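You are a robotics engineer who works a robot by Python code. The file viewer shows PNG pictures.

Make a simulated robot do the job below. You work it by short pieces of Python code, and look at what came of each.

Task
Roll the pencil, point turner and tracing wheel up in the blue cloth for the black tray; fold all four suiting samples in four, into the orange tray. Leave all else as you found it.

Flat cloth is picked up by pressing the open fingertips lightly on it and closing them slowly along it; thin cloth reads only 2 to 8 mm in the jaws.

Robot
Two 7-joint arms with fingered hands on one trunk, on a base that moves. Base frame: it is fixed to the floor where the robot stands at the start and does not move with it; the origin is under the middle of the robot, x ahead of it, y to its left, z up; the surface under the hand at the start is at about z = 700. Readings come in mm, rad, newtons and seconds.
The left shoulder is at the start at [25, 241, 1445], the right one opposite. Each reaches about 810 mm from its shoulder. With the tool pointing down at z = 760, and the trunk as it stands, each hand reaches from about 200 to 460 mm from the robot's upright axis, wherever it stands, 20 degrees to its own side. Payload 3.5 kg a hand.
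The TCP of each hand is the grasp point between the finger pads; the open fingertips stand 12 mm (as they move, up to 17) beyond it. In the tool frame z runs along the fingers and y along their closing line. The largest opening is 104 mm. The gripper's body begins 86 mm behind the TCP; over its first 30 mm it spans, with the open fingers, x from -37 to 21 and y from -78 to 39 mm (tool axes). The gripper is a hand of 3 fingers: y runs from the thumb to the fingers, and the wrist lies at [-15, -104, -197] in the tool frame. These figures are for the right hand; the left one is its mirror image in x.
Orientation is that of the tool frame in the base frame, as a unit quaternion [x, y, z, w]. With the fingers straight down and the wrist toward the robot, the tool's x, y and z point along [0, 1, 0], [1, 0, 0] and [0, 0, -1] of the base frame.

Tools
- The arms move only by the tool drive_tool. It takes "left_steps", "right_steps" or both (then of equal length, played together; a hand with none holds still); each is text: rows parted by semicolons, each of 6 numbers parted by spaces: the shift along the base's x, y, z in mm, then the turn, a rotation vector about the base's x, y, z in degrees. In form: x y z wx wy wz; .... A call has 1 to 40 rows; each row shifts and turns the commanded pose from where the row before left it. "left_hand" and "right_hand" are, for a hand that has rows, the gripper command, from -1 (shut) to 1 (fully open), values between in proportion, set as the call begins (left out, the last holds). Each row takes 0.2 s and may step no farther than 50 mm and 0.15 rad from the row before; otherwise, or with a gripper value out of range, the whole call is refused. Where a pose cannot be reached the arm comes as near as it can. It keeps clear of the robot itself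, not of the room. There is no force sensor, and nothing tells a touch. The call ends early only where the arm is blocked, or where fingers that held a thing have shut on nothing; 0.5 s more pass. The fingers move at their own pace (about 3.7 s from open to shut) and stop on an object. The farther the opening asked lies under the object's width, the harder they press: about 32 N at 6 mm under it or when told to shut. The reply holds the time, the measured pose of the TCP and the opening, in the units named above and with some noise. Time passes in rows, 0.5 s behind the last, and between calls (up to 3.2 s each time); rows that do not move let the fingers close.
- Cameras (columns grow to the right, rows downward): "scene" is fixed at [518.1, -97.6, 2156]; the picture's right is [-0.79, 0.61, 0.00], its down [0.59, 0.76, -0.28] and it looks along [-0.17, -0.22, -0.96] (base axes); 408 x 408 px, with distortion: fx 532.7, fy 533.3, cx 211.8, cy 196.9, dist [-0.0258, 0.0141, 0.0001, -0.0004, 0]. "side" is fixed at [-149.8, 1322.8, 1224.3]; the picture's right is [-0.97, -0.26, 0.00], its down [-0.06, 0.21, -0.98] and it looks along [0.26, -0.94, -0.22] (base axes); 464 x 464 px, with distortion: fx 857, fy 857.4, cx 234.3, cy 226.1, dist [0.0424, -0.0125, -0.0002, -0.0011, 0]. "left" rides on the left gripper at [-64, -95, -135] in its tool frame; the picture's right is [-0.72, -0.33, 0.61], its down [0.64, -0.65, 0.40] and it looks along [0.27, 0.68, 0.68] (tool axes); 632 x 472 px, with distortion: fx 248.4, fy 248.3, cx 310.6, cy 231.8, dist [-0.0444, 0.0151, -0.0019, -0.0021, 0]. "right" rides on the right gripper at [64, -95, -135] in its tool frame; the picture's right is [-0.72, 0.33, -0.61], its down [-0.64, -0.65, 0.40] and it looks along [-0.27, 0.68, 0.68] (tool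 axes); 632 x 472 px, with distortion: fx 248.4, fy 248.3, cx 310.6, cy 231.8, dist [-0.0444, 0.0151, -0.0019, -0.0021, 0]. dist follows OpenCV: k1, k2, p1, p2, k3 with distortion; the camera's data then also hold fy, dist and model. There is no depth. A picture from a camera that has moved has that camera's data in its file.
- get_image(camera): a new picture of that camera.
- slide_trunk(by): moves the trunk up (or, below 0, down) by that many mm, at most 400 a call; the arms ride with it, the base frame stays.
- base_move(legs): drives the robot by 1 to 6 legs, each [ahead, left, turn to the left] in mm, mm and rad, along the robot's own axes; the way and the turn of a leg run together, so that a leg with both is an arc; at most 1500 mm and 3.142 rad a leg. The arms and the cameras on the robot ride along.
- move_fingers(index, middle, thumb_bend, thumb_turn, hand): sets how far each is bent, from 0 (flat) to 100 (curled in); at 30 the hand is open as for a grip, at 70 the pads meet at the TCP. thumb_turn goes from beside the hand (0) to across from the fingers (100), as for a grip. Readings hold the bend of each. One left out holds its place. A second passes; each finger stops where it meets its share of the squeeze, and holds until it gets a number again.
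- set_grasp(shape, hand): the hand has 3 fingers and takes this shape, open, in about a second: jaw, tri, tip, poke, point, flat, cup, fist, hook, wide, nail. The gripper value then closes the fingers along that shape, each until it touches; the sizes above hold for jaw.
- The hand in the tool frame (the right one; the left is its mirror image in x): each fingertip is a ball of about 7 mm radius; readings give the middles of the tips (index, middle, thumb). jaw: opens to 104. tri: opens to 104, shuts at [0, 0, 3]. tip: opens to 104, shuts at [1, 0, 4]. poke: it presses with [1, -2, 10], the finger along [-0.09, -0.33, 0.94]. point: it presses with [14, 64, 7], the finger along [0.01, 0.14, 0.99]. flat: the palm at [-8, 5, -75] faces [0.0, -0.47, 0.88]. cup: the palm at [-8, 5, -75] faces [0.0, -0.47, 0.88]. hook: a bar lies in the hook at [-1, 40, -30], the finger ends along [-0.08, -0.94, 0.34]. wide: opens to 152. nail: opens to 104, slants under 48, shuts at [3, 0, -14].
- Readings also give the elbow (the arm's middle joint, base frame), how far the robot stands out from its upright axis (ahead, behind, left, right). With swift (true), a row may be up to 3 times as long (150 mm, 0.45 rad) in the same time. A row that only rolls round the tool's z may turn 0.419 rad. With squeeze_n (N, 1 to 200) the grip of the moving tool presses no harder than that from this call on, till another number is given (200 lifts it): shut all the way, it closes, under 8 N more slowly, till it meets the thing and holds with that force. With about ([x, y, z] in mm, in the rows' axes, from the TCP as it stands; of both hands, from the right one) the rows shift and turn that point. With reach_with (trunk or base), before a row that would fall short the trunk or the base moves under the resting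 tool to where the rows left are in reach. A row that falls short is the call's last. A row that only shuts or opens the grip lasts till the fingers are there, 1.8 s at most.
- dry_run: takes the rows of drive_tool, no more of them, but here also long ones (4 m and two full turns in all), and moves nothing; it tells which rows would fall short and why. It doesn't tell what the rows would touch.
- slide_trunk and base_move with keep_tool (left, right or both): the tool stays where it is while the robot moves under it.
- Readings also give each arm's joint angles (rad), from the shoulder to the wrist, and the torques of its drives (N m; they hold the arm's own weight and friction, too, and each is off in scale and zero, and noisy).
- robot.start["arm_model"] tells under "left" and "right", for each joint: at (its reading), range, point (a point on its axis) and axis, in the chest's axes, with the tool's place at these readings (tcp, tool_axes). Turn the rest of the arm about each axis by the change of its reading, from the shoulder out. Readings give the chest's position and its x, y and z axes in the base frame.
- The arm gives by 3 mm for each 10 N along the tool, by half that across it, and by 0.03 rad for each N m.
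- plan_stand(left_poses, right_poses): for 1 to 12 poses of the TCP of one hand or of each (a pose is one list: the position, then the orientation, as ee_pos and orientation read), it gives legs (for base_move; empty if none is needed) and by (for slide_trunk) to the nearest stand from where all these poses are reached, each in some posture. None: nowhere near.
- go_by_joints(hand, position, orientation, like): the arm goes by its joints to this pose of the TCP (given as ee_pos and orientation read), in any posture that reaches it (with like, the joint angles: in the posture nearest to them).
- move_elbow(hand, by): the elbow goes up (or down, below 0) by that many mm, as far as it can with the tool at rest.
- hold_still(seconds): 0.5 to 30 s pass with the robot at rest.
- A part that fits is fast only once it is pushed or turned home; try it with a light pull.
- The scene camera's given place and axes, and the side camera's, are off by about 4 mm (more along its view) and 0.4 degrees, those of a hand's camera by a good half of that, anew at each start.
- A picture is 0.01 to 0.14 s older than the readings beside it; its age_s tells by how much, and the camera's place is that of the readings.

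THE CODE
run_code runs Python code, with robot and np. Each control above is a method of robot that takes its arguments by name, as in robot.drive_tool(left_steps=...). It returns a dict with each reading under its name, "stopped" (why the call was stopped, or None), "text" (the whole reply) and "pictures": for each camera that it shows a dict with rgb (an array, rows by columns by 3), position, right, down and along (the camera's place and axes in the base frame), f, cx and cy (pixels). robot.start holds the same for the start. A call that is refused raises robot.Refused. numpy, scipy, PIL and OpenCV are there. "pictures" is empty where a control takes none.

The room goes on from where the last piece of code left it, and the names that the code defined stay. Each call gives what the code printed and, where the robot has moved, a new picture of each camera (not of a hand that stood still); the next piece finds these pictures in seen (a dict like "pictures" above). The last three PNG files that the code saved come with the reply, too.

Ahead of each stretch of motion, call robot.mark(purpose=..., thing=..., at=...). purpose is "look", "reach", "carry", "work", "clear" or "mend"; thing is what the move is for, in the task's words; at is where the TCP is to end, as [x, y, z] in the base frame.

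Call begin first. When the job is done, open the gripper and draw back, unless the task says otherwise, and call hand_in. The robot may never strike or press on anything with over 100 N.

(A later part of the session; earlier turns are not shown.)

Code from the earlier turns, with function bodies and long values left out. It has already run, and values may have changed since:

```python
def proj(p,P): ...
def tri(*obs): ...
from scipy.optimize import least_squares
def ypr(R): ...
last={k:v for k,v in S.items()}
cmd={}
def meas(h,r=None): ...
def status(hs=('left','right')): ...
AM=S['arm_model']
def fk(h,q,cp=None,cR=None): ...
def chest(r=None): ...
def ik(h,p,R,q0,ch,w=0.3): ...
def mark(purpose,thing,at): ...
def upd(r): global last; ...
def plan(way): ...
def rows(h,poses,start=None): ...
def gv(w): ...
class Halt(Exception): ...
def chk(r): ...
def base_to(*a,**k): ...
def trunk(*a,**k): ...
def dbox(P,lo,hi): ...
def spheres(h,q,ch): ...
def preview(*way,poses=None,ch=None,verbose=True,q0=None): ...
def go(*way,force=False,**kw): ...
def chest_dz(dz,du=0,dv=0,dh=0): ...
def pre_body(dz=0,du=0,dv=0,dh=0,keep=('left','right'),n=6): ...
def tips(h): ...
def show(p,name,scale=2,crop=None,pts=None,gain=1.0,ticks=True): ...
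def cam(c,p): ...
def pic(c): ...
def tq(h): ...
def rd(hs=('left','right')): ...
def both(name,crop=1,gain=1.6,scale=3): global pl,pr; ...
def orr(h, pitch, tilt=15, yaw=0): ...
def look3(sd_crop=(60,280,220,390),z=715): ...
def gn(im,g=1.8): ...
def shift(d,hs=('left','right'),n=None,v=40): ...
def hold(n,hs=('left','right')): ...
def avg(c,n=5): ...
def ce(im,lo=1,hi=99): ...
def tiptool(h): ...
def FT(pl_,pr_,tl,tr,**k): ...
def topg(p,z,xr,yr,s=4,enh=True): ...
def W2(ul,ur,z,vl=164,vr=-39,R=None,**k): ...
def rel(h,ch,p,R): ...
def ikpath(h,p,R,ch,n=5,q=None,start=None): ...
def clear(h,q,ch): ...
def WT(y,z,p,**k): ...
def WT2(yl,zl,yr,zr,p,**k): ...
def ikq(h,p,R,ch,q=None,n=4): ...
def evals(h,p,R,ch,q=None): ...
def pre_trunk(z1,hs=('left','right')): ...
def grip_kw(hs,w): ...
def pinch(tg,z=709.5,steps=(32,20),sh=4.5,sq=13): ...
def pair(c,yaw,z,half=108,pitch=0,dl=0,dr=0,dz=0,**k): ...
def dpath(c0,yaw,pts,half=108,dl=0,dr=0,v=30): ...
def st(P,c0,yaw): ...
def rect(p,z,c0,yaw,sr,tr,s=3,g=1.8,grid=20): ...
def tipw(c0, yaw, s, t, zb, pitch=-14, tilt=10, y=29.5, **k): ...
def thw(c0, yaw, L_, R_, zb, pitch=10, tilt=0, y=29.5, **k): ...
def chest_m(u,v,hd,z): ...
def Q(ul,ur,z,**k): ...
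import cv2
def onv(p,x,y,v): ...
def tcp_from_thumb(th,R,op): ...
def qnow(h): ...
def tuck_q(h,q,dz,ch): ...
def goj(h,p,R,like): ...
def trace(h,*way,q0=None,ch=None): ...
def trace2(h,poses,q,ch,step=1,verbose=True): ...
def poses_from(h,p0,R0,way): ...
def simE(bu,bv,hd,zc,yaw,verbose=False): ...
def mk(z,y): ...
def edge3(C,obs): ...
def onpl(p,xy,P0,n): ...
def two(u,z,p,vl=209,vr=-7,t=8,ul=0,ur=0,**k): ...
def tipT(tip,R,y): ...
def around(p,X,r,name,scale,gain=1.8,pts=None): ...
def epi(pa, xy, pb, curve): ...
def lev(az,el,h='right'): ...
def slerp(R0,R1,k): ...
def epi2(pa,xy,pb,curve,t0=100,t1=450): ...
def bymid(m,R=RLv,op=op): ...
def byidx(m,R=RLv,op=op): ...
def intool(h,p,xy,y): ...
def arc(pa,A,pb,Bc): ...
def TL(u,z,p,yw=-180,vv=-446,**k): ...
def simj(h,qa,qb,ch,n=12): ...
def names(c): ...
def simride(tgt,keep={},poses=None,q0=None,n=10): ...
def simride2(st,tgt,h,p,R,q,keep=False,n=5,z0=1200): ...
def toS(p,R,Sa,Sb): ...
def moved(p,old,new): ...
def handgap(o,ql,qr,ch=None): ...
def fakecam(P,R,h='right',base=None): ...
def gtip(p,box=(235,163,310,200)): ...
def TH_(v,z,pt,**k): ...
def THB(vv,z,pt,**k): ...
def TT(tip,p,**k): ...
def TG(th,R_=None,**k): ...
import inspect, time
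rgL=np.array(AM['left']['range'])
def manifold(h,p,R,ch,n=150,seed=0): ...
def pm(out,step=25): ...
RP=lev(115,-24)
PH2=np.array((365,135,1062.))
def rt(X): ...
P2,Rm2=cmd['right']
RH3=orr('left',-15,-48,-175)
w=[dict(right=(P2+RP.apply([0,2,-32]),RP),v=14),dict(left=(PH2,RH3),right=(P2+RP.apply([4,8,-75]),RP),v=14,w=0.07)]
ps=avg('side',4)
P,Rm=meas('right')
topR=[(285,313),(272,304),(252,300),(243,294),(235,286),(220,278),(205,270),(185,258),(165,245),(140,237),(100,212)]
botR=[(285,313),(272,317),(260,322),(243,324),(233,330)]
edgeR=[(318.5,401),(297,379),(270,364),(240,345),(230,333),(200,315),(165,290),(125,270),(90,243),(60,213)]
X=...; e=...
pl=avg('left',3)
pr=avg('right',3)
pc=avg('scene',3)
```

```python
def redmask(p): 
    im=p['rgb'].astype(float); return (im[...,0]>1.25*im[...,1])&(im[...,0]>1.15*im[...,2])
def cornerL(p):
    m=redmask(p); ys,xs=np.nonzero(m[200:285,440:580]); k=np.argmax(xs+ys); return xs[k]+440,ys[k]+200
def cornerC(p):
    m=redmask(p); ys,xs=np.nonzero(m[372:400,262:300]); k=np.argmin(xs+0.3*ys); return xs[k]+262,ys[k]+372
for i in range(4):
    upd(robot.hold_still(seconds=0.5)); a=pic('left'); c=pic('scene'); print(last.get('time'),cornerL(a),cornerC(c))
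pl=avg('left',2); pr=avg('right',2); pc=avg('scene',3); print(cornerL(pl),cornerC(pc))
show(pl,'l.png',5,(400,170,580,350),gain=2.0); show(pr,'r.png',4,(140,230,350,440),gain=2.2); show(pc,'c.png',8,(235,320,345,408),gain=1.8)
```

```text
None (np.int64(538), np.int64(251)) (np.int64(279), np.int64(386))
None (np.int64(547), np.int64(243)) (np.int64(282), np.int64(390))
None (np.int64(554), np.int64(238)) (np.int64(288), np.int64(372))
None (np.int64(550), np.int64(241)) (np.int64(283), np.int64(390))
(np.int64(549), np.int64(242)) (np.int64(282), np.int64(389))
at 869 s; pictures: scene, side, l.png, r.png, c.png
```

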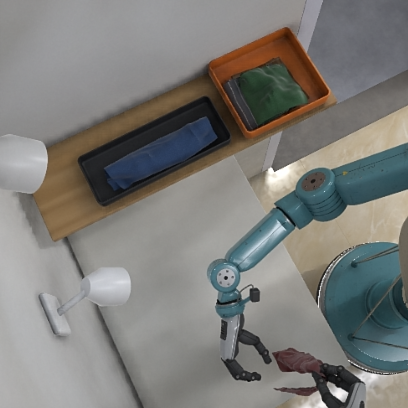

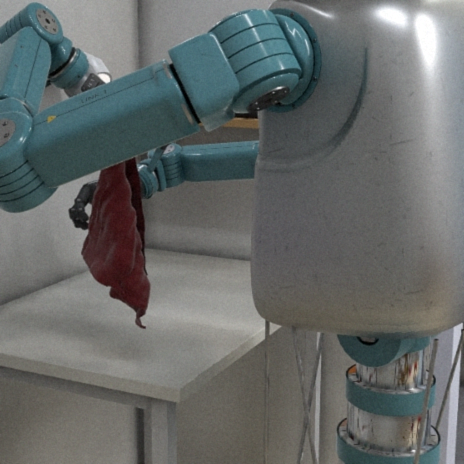

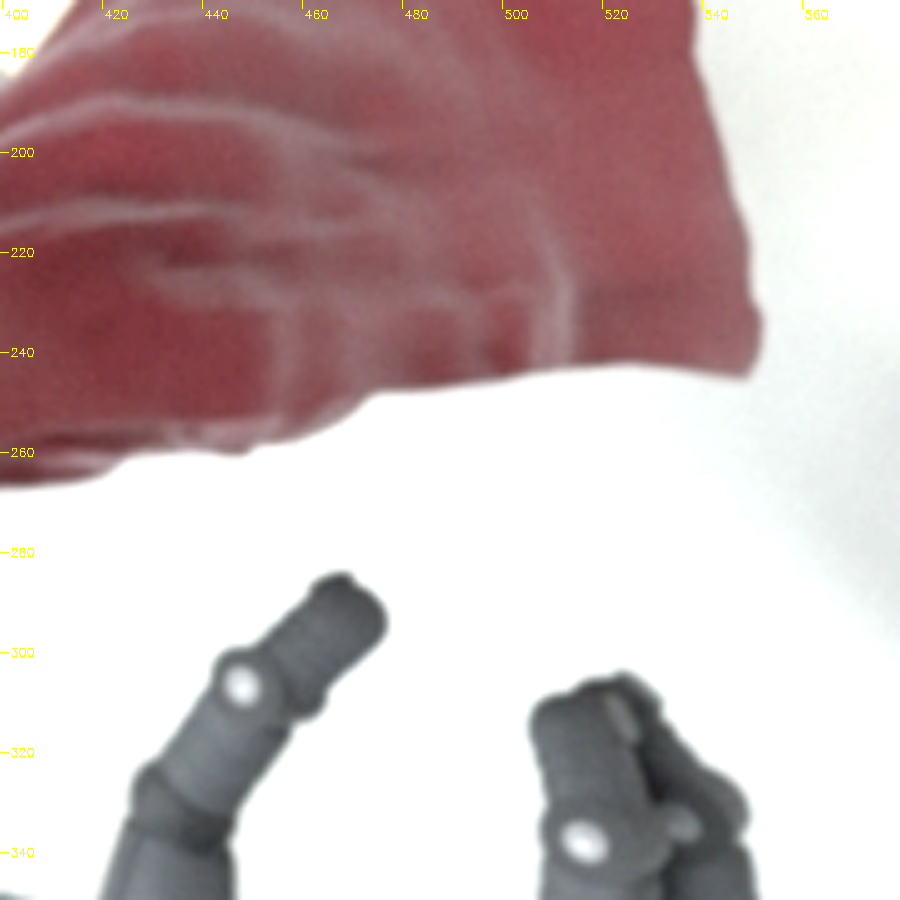

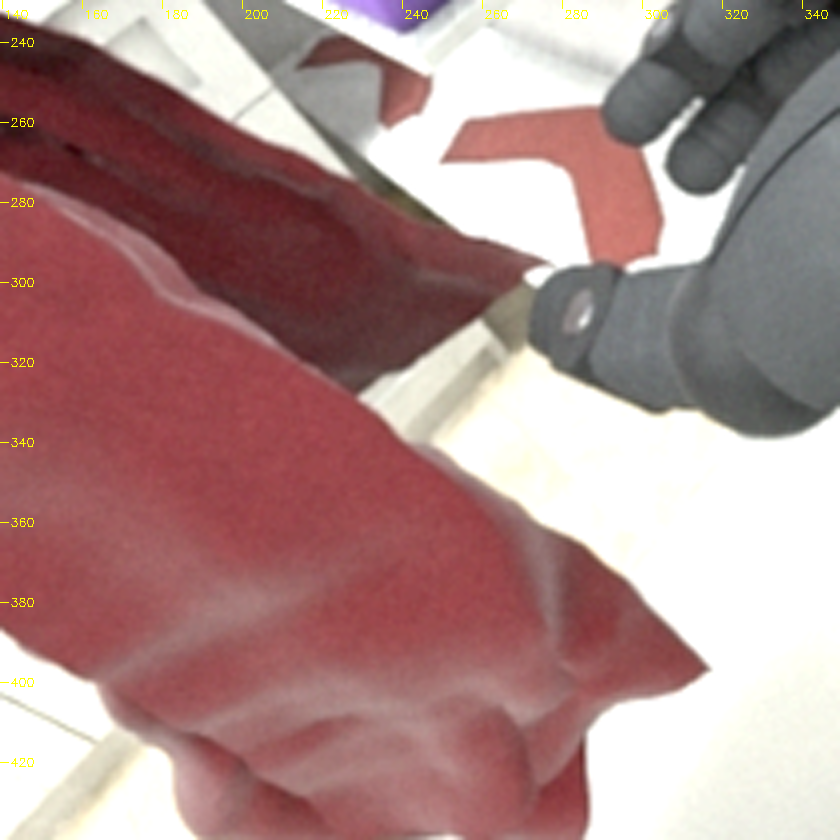

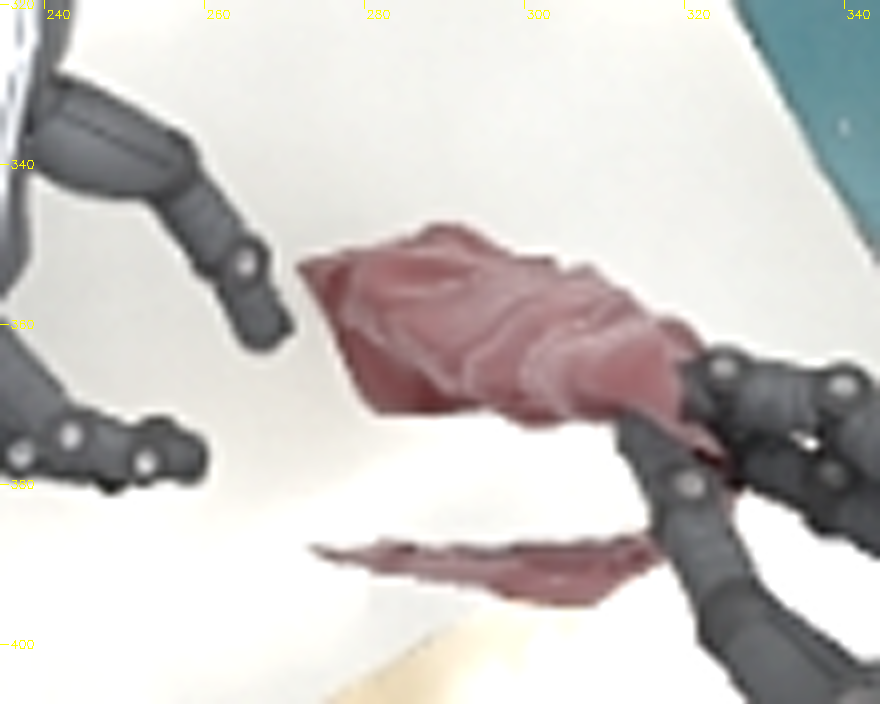

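```python
pl=avg('left',2); pr=avg('right',2); pc=avg('scene',3); print(cornerL(pl),cornerC(pc))
show(pl,'l.png',5,(400,170,580,350),gain=2.0); show(pr,'r.png',5,(180,230,350,380),gain=2.2); show(pc,'c.png',8,(235,320,345,408),gain=1.8)
```

```text
(np.int64(536), np.int64(251)) (np.int64(279), np.int64(386))
at 870 s; pictures: l.png, r.png, c.png
```

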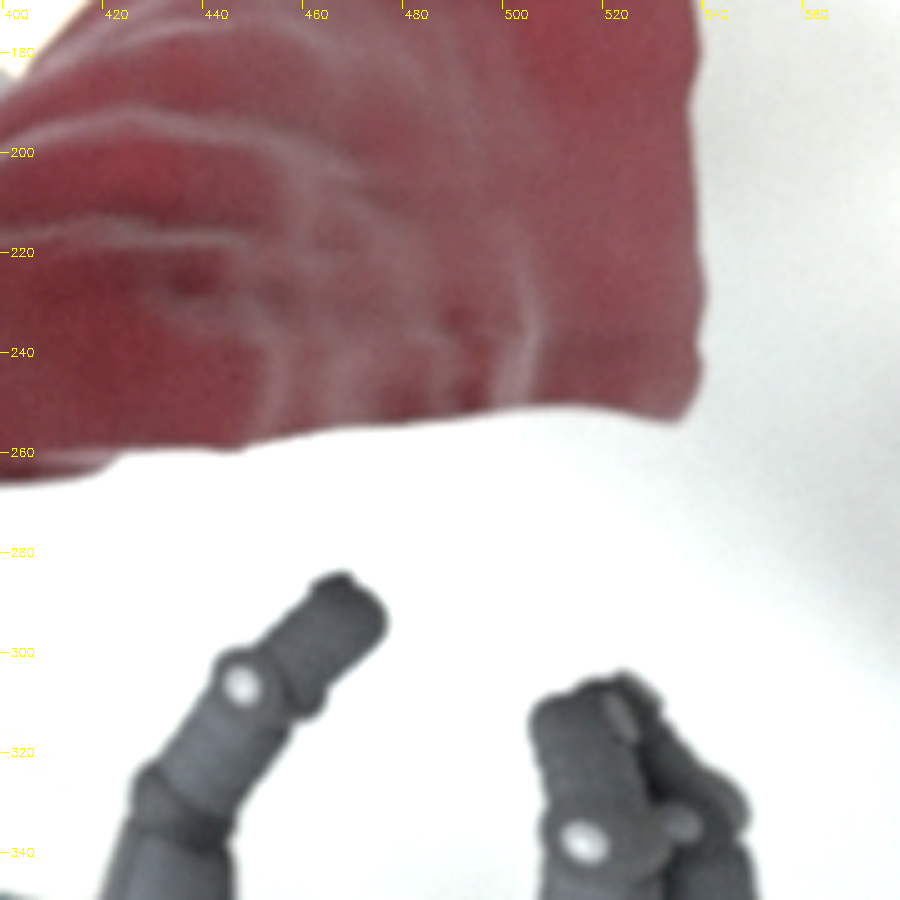

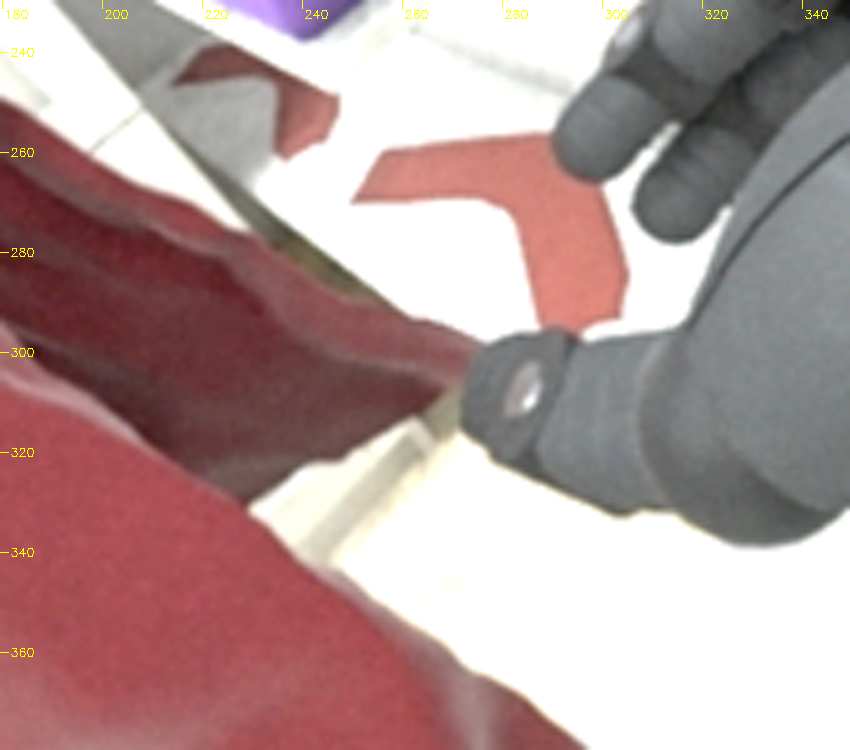

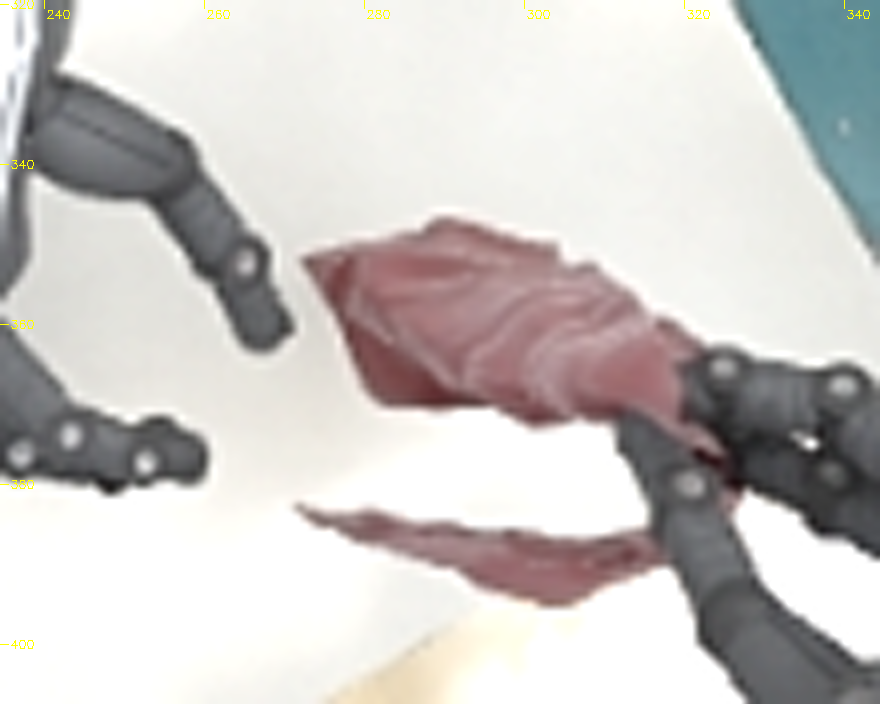

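```python
X,e=tri((pl,535.5,254),(pc,271,382.5)); print(X,e,rt(X),proj(pr,X))
X,e=tri((pl,535.5,254),(pr,280,301)); print(X,e,rt(X))
topR=[(281,301),(272,297),(262,293),(247,289),(232,278),(215,269),(200,264),(180,250)]
for xy in [(525,252),(512,250),(500,252),(480,254)]:
    X,e,uv=epi2(pl,xy,pr,topR); print('top',xy,X,e,uv,rt(X))
botR=[(281,301),(270,307),(258,315),(246,322),(240,323),(230,331)]
for xy in [(540,244),(540,230),(538,205),(538,180)]:
    X,e,uv=epi2(pl,xy,pr,botR); print('bot',xy,X,e,uv,rt(X))
```

```text
[442.1 122.1 871.3] [3.4, 3.4] [-29.3   8.8  57.7] [[287.9936458  306.89058942]]
[442.9 127.6 878.5] [2.1, 2.1] [-20.9  11.9  59. ]
top (525, 252) [438.4 127.8 885.8] 0.1 [274.1 297.9] [-13.3   7.9  57.9]
top (512, 250) [430.4 132.6 901.8] 0.2 [255.8 291.4] [ 4.5  2.7 58.5]
top (500, 252) [425.5 132.6 914. ] 0.1 [243.9 286.7] [16.5 -1.7 55.4]
top (480, 254) [417.6 140.1 941.9] 0.1 [212.7 268.2] [46.1 -5.6 53.3]
bot (540, 244) [441.6 133.9 872.2] 0.2 [279.9 301.6] [-24.1  13.3  67.3]
bot (540, 230) [433.6 142.9 868.6] 0.2 [270.8 306.5] [-22.6   9.9  79.3]
bot (538, 205) [418.3 157.3 860.9] 0.2 [256.2 316.1] [-21.7   2.1 100.2]
bot (538, 180) [404.3 173.5 855.4] 0.1 [241.7 322.7] [-18.3  -3.8 121.3]
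at 870 s; pictures: none, as the robot has not moved
```

```python
RP2=lev(123,-25)
Pp=P+Rm.apply([-5,6,80]); print(Pp)
w=[dict(right=(P+Rm.apply([-4,13,36]),RP2),n=4),dict(right=(Pp,RP2),v=11)]
preview(*w); print(handgap(plan([dict(left=(None,None),**x) for x in w]),qnow('left'),qnow('right'))[-2:])
mark('reach','red suiting sample',tuple(Pp))
go(*w,R=34); status(['right'])
pl=avg('left',2); pr=avg('right',2); pc=avg('scene',3)
show(pr,'r.png',5,(200,190,410,390),gain=2.2); show(pl,'l.png',5,(420,160,600,350),gain=2.0);show(pc,'c.png',10,(235,320,345,408),gain=1.8)
```

```text
[426.7300185  148.36463525 884.40869798]
right 9 rows; clearance (110, 'shelf', 5, 0) ik err 2.4 end elbow [ 183. -125. 1046.] q [ 1.14 -0.04 -1.15  0.54  2.24 -1.07 -0.41] ext 574
[(180, 14, 15), (175, 14, 15)]
right pos [424.9 146.9 885.9] ypr [32.4 -0.1 65.2] err [-1.9 -1.5  1.5] w 32.1 elbow [ 179. -135. 1041.] q [ 1.12 -0.01 -1.15  0.62  2.22 -1.05 -0.37]
t 872.2 base [-85. 151.] -13.6 chest [ -41.  136. 1200.] stopped None
at 872 s; pictures: scene, right, side, r.png, l.png, c.png
```

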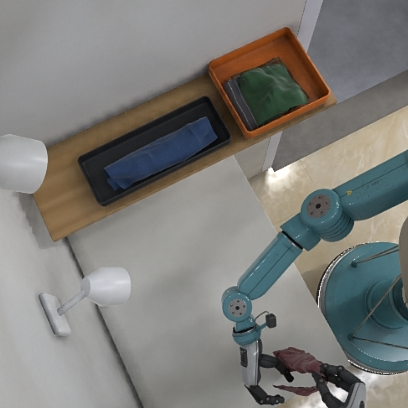

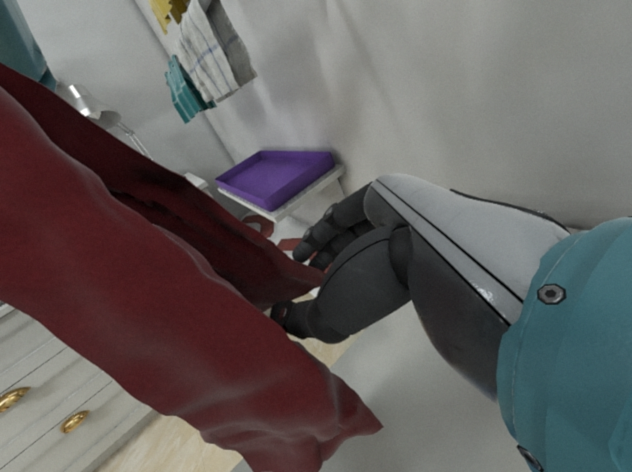

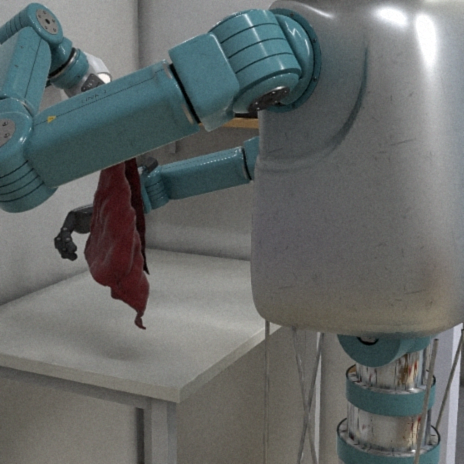

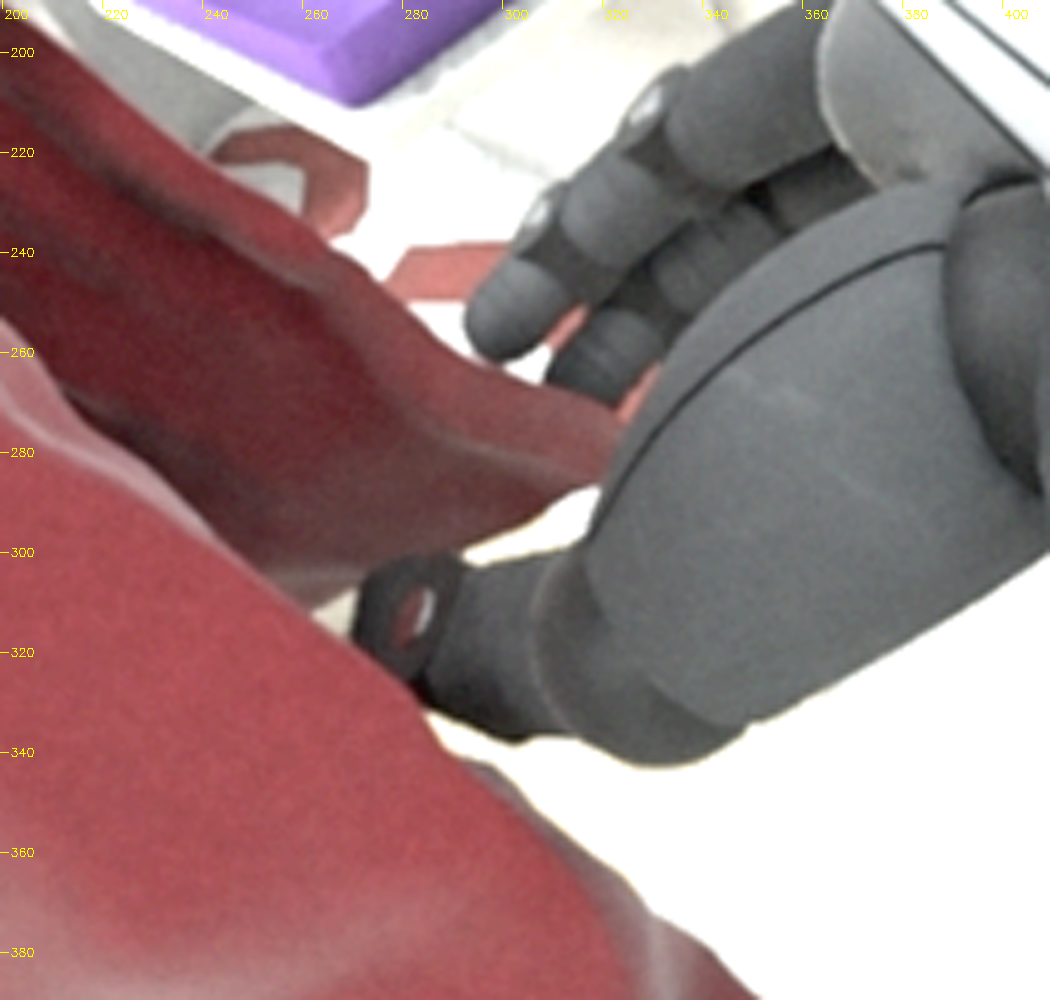

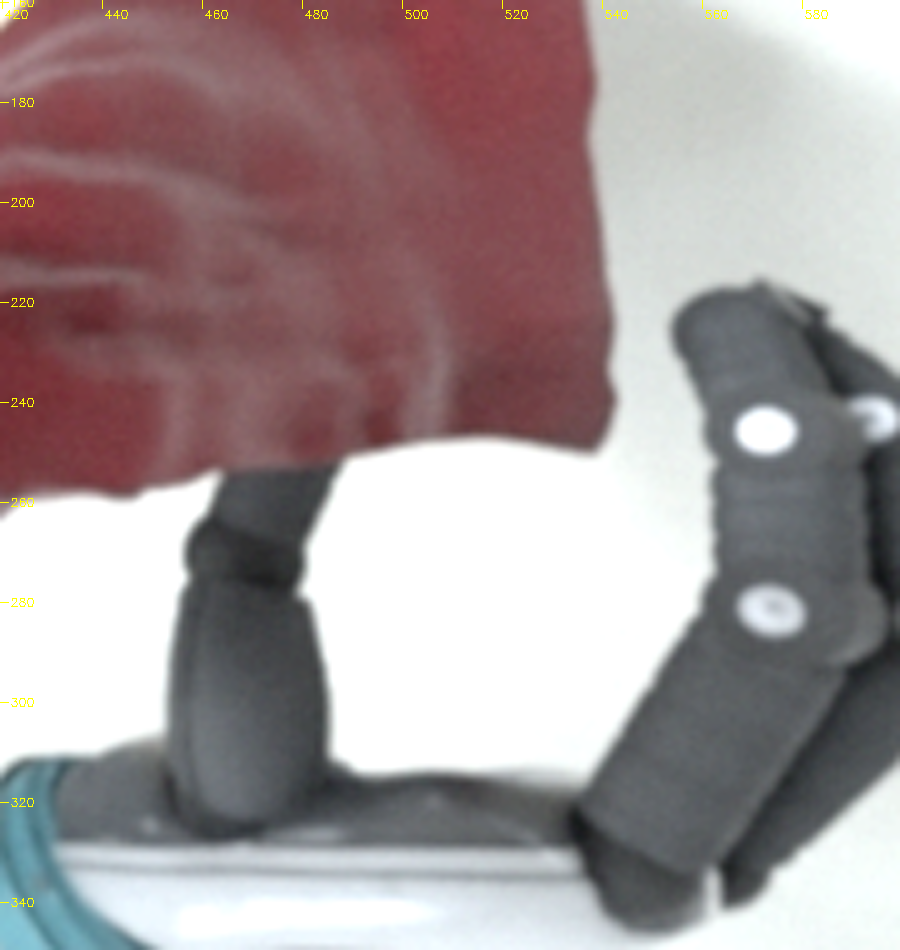

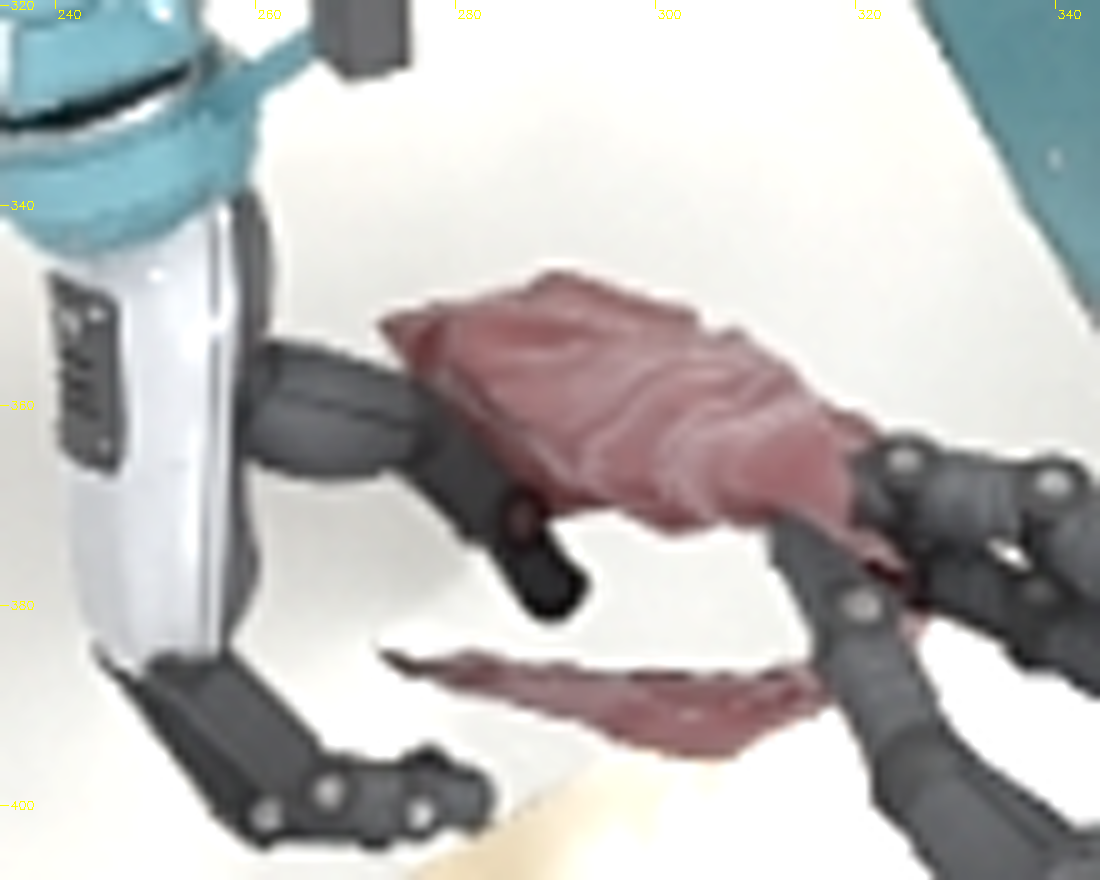

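```python
for xy in [(276,246),(288,258),(310,267),(324,272),(318,286),(305,295),(292,300)]: print(xy,intool('right',pr,xy,-2))
P,Rm=meas('right')
Pc=P+Rm.apply([0,-2,2])
go(dict(right=(Pc,RP2),n=3),dict(right=(None,None),n=5),R=0,squeeze_n=13); status(['right'])
pr=avg('right',3); pl=avg('left',2)
show(pr,'r.png',5,(200,190,410,390),gain=2.2); show(pl,'l.png',5,(420,160,600,350),gain=2.0)
```

```text
(276, 246) [ 30.5  -2.  -16.1]
(288, 258) [ 19.3  -2.  -14.5]
(310, 267) [  6.2  -2.  -21.7]
(324, 272) [ -1.6  -2.  -26.8]
(318, 286) [-10.2  -2.  -11.6]
(305, 295) [-13.6  -2.    6.8]
(292, 300) [-13.9  -2.   23.7]
right pos [420.7 145.4 886.5] ypr [32.4 -0.1 65.2] err [-1.5 -1.9  1.4] w 0.0 elbow [ 176. -144. 1037.] q [ 1.11  0.02 -1.15  0.68  2.21 -1.03 -0.34]
t 874.6 base [-85. 151.] -13.6 chest [ -41.  136. 1200.] stopped None
at 875 s; pictures: scene, right, side, r.png, l.png
```

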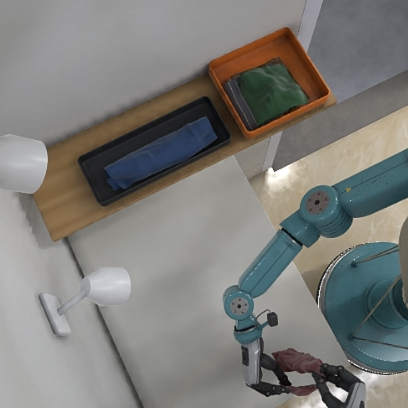

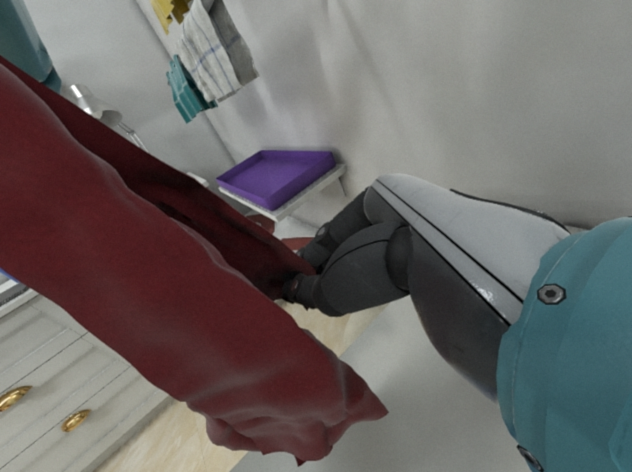

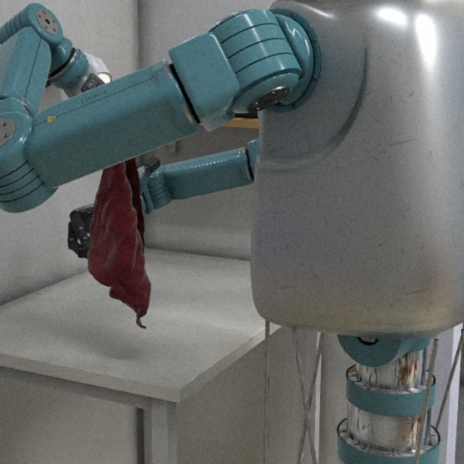

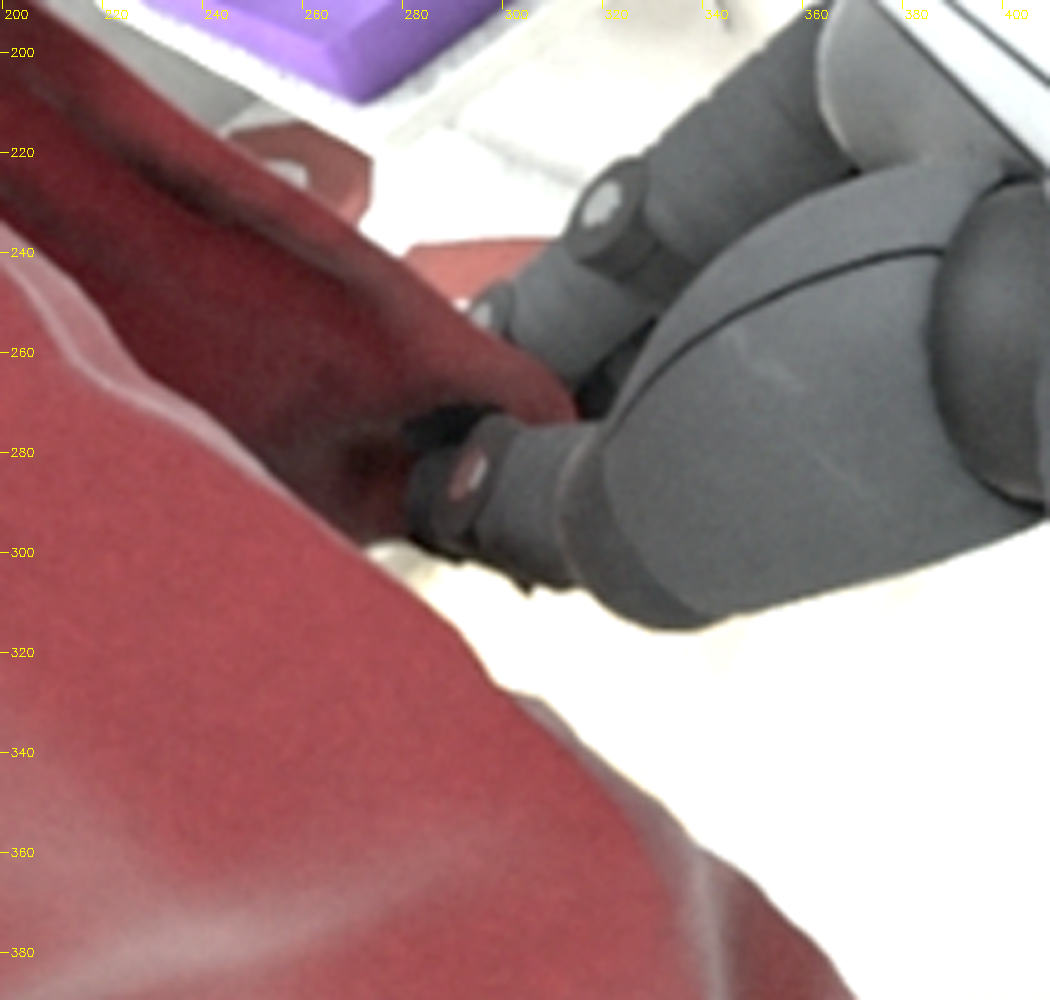

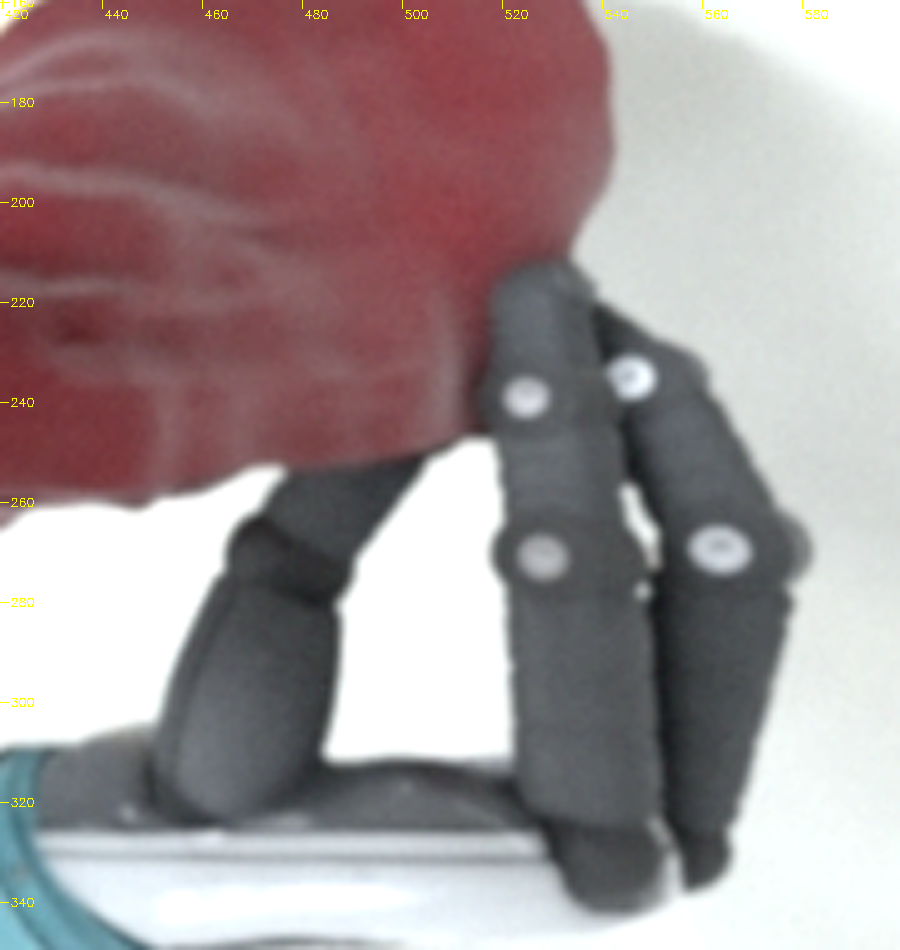

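```python
ch=chest(); qL0=qnow('left'); qR0=qnow('right'); print(qL0.round(2),qR0.round(2))
PLf=np.array((440,185,1010.)); RLf=orr('left',0,8,0)
pm([a for a in manifold('left',PLf,RLf,ch,80) if a[1][1]<1.5 and a[1][1]>0.1],30)
```

```text
[ 1.12  0.65 -0.66  1.86  1.89 -1.62 -2.09] [ 1.11  0.02 -1.15  0.68  2.21 -1.03 -0.34]
[ 265.  413. 1006.] [ 0.88  0.39 -0.53  2.13  0.39 -2.    0.97] 0.0
[ 278.  442. 1033.] [ 0.98  0.51 -0.66  2.13 -2.62  1.93 -2.02] 0.07
[ 281.  450. 1043.] [ 1.01  0.54 -0.71  2.13  0.56 -1.91  1.17] 0.1
[ 290.  471. 1074.] [ 1.12  0.64 -0.86  2.13  0.67 -1.82  1.29] 0.18
[ 293.  479. 1088.] [ 1.18  0.68 -0.93  2.13 -2.43  1.79 -1.8 ] 0.22
[ 297.  487. 1105.] [ 1.25  0.72 -1.02  2.13  0.75 -1.74  1.4 ] 0.27
[ 299.  494. 1125.] [ 1.34  0.75 -1.13  2.13 -2.34  1.68 -1.69] 0.33
[ 301.  497. 1137.] [ 1.4   0.77 -1.19  2.13  0.82 -1.65  1.49] 0.36
[ 303.  503. 1170.] [ 1.56  0.8  -1.39  2.13 -2.25  1.55 -1.57] 0.38
[ 282.  465. 1341.] [ 2.36  0.61 -2.34  2.13  1.1  -0.97  1.95] 0.22
[ 281.  463. 1344.] [ 2.38  0.6  -2.36  2.13 -2.04  0.96 -1.18] 0.21
[ 267.  434. 1379.] [ 2.5   0.47 -2.53  2.13 -2.02  0.8  -1.08] 0.04
at 875 s; pictures: none, as the robot has not moved
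```

```python
for (u,z,p) in [(465,965,5),(405,885,15),(281,802,10),(352,780,-10),(421,728,-28),(452,772,-10)]:
    print((u,z,p)); pm([a for a in manifold('left',(u,195,z),orr('left',p,8,0),ch,60) if a[1][1]<1.5 and a[1][5]>0 and a[1][4]<0 and a[0][1]>300],45)
```

```text
(465, 965, 5)
[244. 449. 995.] [ 0.78  0.5  -0.6   2.1  -2.83  1.75 -2.14] 0.04
[ 268.  488. 1049.] [ 0.99  0.69 -0.88  2.1  -2.66  1.64 -1.89] 0.2
[ 292.  512. 1136.] [ 1.4   0.83 -1.39  2.1  -2.49  1.45 -1.59] 0.37
[ 299.  460. 1312.] [ 2.24  0.6  -2.41  2.1  -2.33  0.96 -1.03] 0.15
(405, 885, 15)
[ 326.  447. 1216.] [ 1.85  0.58 -2.38  2.27 -2.86  1.41 -0.73] 0.0
(281, 802, 10)
(352, 780, -10)
[180. 497. 967.] [ 0.51  0.64 -0.92  2.06 -2.86  1.47 -1.83] 0.0
[ 266.  507. 1062.] [ 1.1   0.78 -1.63  2.06 -2.69  1.29 -1.36] 0.17
[ 314.  470. 1142.] [ 1.55  0.66 -2.18  2.06 -2.62  1.11 -1.  ] 0.24
[ 333.  417. 1197.] [ 1.78  0.47 -2.5   2.06 -2.62  0.95 -0.7 ] 0.07
(421, 728, -28)
[190. 398. 940.] [ 0.55  0.27 -0.48  1.43 -2.73  1.5  -2.41] 0.13
[ 266.  458. 1026.] [ 0.97  0.59 -1.29  1.43 -2.24  1.17 -1.98] 0.63
[ 299.  453. 1079.] [ 1.26  0.6  -1.74  1.43 -2.03  0.95 -1.83] 0.82
[ 328.  417. 1142.] [ 1.57  0.48 -2.27  1.43 -1.79  0.65 -1.68] 0.29
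(452, 772, -10)
[203. 451. 961.] [ 0.6   0.48 -0.73  1.68 -2.79  1.35 -2.14] 0.07
[ 256.  483. 1027.] [ 0.93  0.67 -1.23  1.68 -2.6   1.19 -1.8 ] 0.27
[ 302.  475. 1105.] [ 1.35  0.68 -1.83  1.68 -2.45  0.98 -1.47] 0.41
[ 327.  438. 1168.] [ 1.66  0.55 -2.28  1.68 -2.39  0.78 -1.17] 0.28
at 875 s; pictures: none, as the robot has not moved
```

```python
def swivel_scan(p,R,ch,q0,zs):
    rg=np.array(AM['left']['range']).copy(); rg[4]=[-4,4]; Rm=R.as_matrix(); out=[]; q=np.array(q0,float)
    for z in zs:
        def f(q):
            t,Rt,pts=fk('left',q,*ch); return np.r_[t-p,200*cv2.Rodrigues(Rt@Rm.T)[0].ravel(),0.3*(pts[3][2]-z)]
        s=least_squares(f,np.clip(q,rg[:,0]+.01,rg[:,1]-.01),bounds=(rg[:,0],rg[:,1])); q=s.x
        out.append((z,round(q[4],2),round(q[3],2),round(q[2],2),round(float(np.linalg.norm(s.fun[:6])),1)))
    return out
for (u,z,p,t,yw) in [(281,802,10,8,0),(281,802,-10,8,0),(281,802,-10,15,-8),(330,802,-5,8,0),(330,802,-15,8,0),(330,802,-10,15,-8),(342,857,18,8,0),(390,857,-5,8,0),(390,857,-10,15,-8),(455,885,-5,8,0),(455,885,-10,15,-8),(520,942,-10,8,0)]:
    print((u,z,p,t,yw),[tuple(float(x) for x in a) for a in swivel_scan(np.array((u,195,z),float),orr('left',p,t,yw),ch,[1,0.7,-1.2,2.1,-2.8,1.4,-1.6],(980,1040,1100,1160))])
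```

```text
(281, 802, 10, 8, 0) [(980.0, -3.45, 2.34, -1.47, 0.0), (1040.0, -3.27, 2.34, -1.99, 0.0), (1100.0, -3.08, 2.34, -2.36, 0.0), (1160.0, -2.91, 2.34, -2.57, 2.1)]
(281, 802, -10, 8, 0) [(980.0, -2.92, 2.31, -1.13, 0.0), (1040.0, -2.8, 2.31, -1.58, 0.0), (1100.0, -2.73, 2.31, -1.99, 0.0), (1160.0, -2.68, 2.31, -2.32, 0.0)]
(281, 802, -10, 15, -8) [(980.0, -2.87, 2.32, -0.94, 0.0), (1040.0, -2.83, 2.32, -1.44, 0.0), (1100.0, -2.83, 2.32, -1.95, 0.0), (1160.0, -2.86, 2.32, -2.36, 0.0)]
(330, 802, -5, 8, 0) [(980.0, -2.96, 2.21, -1.06, 0.0), (1040.0, -2.85, 2.21, -1.5, 0.0), (1100.0, -2.77, 2.21, -1.93, 0.0), (1160.0, -2.72, 2.21, -2.29, 0.0)]
(330, 802, -15, 8, 0) [(980.0, -2.72, 2.14, -0.95, 0.0), (1040.0, -2.6, 2.14, -1.37, 0.0), (1100.0, -2.52, 2.14, -1.79, 0.0), (1160.0, -2.48, 2.14, -2.17, 0.0)]
(330, 802, -10, 15, -8) [(980.0, -2.75, 2.18, -0.86, 0.0), (1040.0, -2.7, 2.18, -1.32, 0.0), (1100.0, -2.7, 2.18, -1.82, 0.0), (1160.0, -2.73, 2.18, -2.25, 0.0)]
(342, 857, 18, 8, 0) [(980.0, -3.46, 2.37, -1.23, 0.0), (1040.0, -3.33, 2.37, -1.69, 0.0), (1100.0, -3.18, 2.37, -2.09, 0.0), (1160.0, -3.03, 2.37, -2.39, 0.0)]
(390, 857, -5, 8, 0) [(980.0, -2.8, 2.15, -0.81, 0.0), (1040.0, -2.67, 2.15, -1.18, 0.0), (1100.0, -2.58, 2.15, -1.57, 0.0), (1160.0, -2.52, 2.15, -1.96, 0.0)]
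(390, 857, -10, 15, -8) [(980.0, -2.58, 2.1, -0.66, 0.0), (1040.0, -2.48, 2.1, -1.03, 0.0), (1100.0, -2.42, 2.1, -1.47, 0.0), (1160.0, -2.4, 2.1, -1.92, 0.0)]
(455, 885, -5, 8, 0) [(980.0, -2.76, 1.95, -0.64, 0.0), (1040.0, -2.58, 1.95, -1.0, 0.0), (1100.0, -2.45, 1.95, -1.38, 0.0), (1160.0, -2.36, 1.95, -1.78, 0.0)]
(455, 885, -10, 15, -8) [(980.0, -2.54, 1.88, -0.52, 0.0), (1040.0, -2.37, 1.88, -0.89, 0.0), (1100.0, -2.26, 1.88, -1.3, 0.0), (1160.0, -2.18, 1.88, -1.75, 0.0)]
(520, 942, -10, 8, 0) [(980.0, -3.17, 1.64, -0.05, 0.1), (1040.0, -3.41, 1.61, 0.15, 4.7), (1100.0, -3.43, 1.58, 0.16, 10.4), (1160.0, -3.45, 1.54, 0.18, 16.4)]
at 875 s; pictures: none, as the robot has not moved
```

```python
K=30
PLf=np.array((455,165,1020.)); RLf=orr('left',-12,8,0)
qf,e,pts=ik('left',PLf,RLf,[1.3,0.7,-1.0,1.95,-2.2,1.8,-1.7],ch); print(qf.round(2),e,pts[3].round())
PL0=cmd['left'][0]
ss=np.linspace(0,1,K+1)
Pdes=np.array([np.interp(ss,[0,0.35,0.65,1],[PL0[i],[425,110,1020][i],[445,115,1015][i],PLf[i]]) for i in range(3)]).T
Q0=qL0+(qf-qL0)*ss[:,None]
def res(x):
    Q=np.vstack([qL0,x.reshape(-1,7),qf]); F=[fk('left',q,*ch) for q in Q]
    Tp=np.array([f[0] for f in F]); 
    dR=np.array([cv2.Rodrigues(F[i+1][1]@F[i][1].T)[0].ravel() for i in range(K)])
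    dQ=np.diff(Q,axis=0)
    lim=np.maximum(0,np.maximum(rgL[:,0]+0.2-Q,Q-rgL[:,1]+0.15))
    return np.r_[(0.05*(Tp-Pdes)).ravel(),(10*dR).ravel(),(8*dQ).ravel(),(30*np.diff(Q,2,axis=0)).ravel(),(20*lim).ravel()]
from scipy.sparse import lil_matrix
t0=time.time()
x0=Q0[1:-1].ravel(); r0=res(x0)
sol=least_squares(res,x0,max_nfev=25); print(time.time()-t0,sol.cost)
Qp=np.vstack([qL0,sol.x.reshape(-1,7),qf]); prev=None
for q in Qp:
    t,Rt,pp=fk('left',q,*ch); d=0 if prev is None else np.linalg.norm(cv2.Rodrigues(Rt@prev.T)[0]); prev=Rt
    print(t.round(),q.round(2),'x',Rt[:,0].round(2),'z',Rt[:,2].round(2),pp[3].round(),round(d,2))
```

```text
[ 1.4   0.63 -1.07  1.86 -2.14  1.72 -1.81] 0.00020835807852133623 [ 316.  459. 1134.]
9.99474573135376 65.59497814720046
[ 365.  135. 1062.] [ 1.12  0.65 -0.66  1.86  1.89 -1.62 -2.09] x [-0.14 -0.68  0.72] z [ 0.24 -0.73 -0.65] [ 290.  478. 1079.] 0
[ 372.  131. 1057.] [ 1.13  0.7  -0.71  1.95  1.79 -1.52 -2.11] x [-0.21 -0.69  0.7 ] z [ 0.35 -0.72 -0.6 ] [ 287.  490. 1084.] 0.14
[ 378.  128. 1052.] [ 1.14  0.75 -0.76  2.04  1.69 -1.42 -2.13] x [-0.29 -0.68  0.67] z [ 0.44 -0.71 -0.54] [ 283.  502. 1089.] 0.14
[ 384.  125. 1048.] [ 1.14  0.8  -0.82  2.11  1.58 -1.33 -2.15] x [-0.36 -0.68  0.64] z [ 0.52 -0.72 -0.47] [ 278.  513. 1094.] 0.13
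[ 390.  123. 1044.] [ 1.14  0.84 -0.88  2.18  1.47 -1.23 -2.16] x [-0.43 -0.67  0.6 ] z [ 0.58 -0.72 -0.39] [ 273.  523. 1097.] 0.13
[ 395.  120. 1040.] [ 1.14  0.88 -0.95  2.23  1.34 -1.13 -2.17] x [-0.5  -0.66  0.56] z [ 0.62 -0.73 -0.3 ] [ 268.  532. 1100.] 0.12
[ 401.  118. 1036.] [ 1.14  0.91 -1.01  2.27  1.21 -1.02 -2.18] x [-0.57 -0.64  0.51] z [ 0.65 -0.73 -0.21] [ 262.  540. 1101.] 0.12
[ 407.  116. 1033.] [ 1.13  0.94 -1.08  2.29  1.07 -0.92 -2.19] x [-0.63 -0.63  0.46] z [ 0.66 -0.75 -0.12] [ 257.  547. 1102.] 0.12
[ 412.  114. 1029.] [ 1.12  0.97 -1.15  2.29  0.92 -0.81 -2.19] x [-0.68 -0.6   0.41] z [ 0.65 -0.76 -0.02] [ 253.  552. 1101.] 0.11
[ 418.  112. 1025.] [ 1.12  0.99 -1.22  2.28  0.77 -0.7  -2.19] x [-0.74 -0.58  0.34] z [ 0.64 -0.77  0.06] [ 249.  557. 1101.] 0.11
[ 422.  111. 1022.] [ 1.11  1.   -1.28  2.26  0.62 -0.6  -2.18] x [-0.79 -0.55  0.27] z [ 0.6  -0.78  0.15] [ 245.  560. 1100.] 0.11
[ 426.  110. 1020.] [ 1.11  1.01 -1.34  2.23  0.47 -0.49 -2.17] x [-0.83 -0.52  0.19] z [ 0.55 -0.8   0.23] [ 243.  563. 1100.] 0.12
[ 429.  110. 1019.] [ 1.11  1.02 -1.39  2.19  0.31 -0.38 -2.15] x [-0.87 -0.48  0.1 ] z [ 0.49 -0.82  0.29] [ 241.  565. 1099.] 0.12
[ 432.  110. 1018.] [ 1.11  1.03 -1.42  2.14  0.16 -0.27 -2.13] x [-0.9  -0.43  0.  ] z [ 0.41 -0.85  0.35] [ 240.  566. 1100.] 0.13
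[ 434.  111. 1018.] [ 1.12  1.03 -1.45  2.08  0.01 -0.17 -2.1 ] x [-0.92 -0.37 -0.1 ] z [ 0.31 -0.87  0.38] [ 240.  566. 1101.] 0.13
[ 435.  112. 1017.] [ 1.13  1.03 -1.46  2.02 -0.14 -0.06 -2.07] x [-0.93 -0.31 -0.21] z [ 0.21 -0.9   0.39] [ 241.  566. 1103.] 0.13
[ 437.  113. 1017.] [ 1.15  1.02 -1.47  1.96 -0.29  0.05 -2.03] x [-0.92 -0.23 -0.32] z [ 0.1  -0.92  0.37] [ 243.  565. 1105.] 0.13
[ 439.  114. 1016.] [ 1.17  1.02 -1.46  1.89 -0.44  0.15 -2.  ] x [-0.9  -0.14 -0.42] z [-0.01 -0.94  0.33] [ 246.  563. 1107.] 0.14
[ 441.  115. 1016.] [ 1.19  1.01 -1.45  1.84 -0.58  0.26 -1.96] x [-0.86 -0.04 -0.51] z [-0.12 -0.96  0.27] [ 250.  560. 1110.] 0.14
[ 442.  117. 1016.] [ 1.22  1.   -1.42  1.79 -0.73  0.37 -1.93] x [-0.8   0.07 -0.59] z [-0.22 -0.96  0.19] [ 254.  557. 1114.] 0.14
[ 444.  120. 1016.] [ 1.25  0.98 -1.39  1.75 -0.86  0.48 -1.89] x [-0.74  0.18 -0.65] z [-0.3  -0.95  0.08] [ 259.  553. 1119.] 0.15
[ 445.  123. 1016.] [ 1.28  0.97 -1.36  1.72 -1.    0.6  -1.86] x [-0.66  0.29 -0.69] z [-0.37 -0.93 -0.03] [ 264.  549. 1123.] 0.15
[ 447.  127. 1016.] [ 1.31  0.95 -1.32  1.71 -1.13  0.71 -1.84] x [-0.58  0.41 -0.71] z [-0.43 -0.89 -0.16] [ 269.  544. 1128.] 0.15
[ 448.  132. 1017.] [ 1.34  0.93 -1.28  1.7  -1.26  0.83 -1.82] x [-0.49  0.52 -0.7 ] z [-0.46 -0.84 -0.3 ] [ 275.  538. 1132.] 0.15
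[ 449.  137. 1017.] [ 1.36  0.9  -1.24  1.7  -1.39  0.96 -1.8 ] x [-0.4   0.62 -0.67] z [-0.48 -0.77 -0.43] [ 281.  531. 1136.] 0.15
[ 450.  141. 1017.] [ 1.38  0.87 -1.2   1.72 -1.52  1.08 -1.79] x [-0.31  0.72 -0.62] z [-0.47 -0.68 -0.56] [ 287.  523. 1139.] 0.16
[ 452.  146. 1017.] [ 1.4   0.83 -1.16  1.74 -1.64  1.21 -1.78] x [-0.23  0.8  -0.55] z [-0.45 -0.59 -0.67] [ 293.  512. 1141.] 0.16
[ 453.  150. 1017.] [ 1.41  0.78 -1.13  1.76 -1.77  1.33 -1.78] x [-0.15  0.87 -0.46] z [-0.4  -0.48 -0.78] [ 300.  501. 1141.] 0.16
[ 454.  155. 1017.] [ 1.41  0.73 -1.11  1.79 -1.89  1.46 -1.79] x [-0.09  0.93 -0.36] z [-0.35 -0.37 -0.86] [ 306.  488. 1140.] 0.15
[ 455.  160. 1017.] [ 1.41  0.68 -1.09  1.83 -2.01  1.59 -1.8 ] x [-0.05  0.97 -0.25] z [-0.28 -0.25 -0.93] [ 311.  474. 1138.] 0.15
[ 455.  165. 1020.] [ 1.4   0.63 -1.07  1.86 -2.14  1.72 -1.81] x [-0.03  0.99 -0.14] z [-0.21 -0.14 -0.97] [ 316.  459. 1134.] 0.14
at 875 s; pictures: none, as the robot has not moved
```

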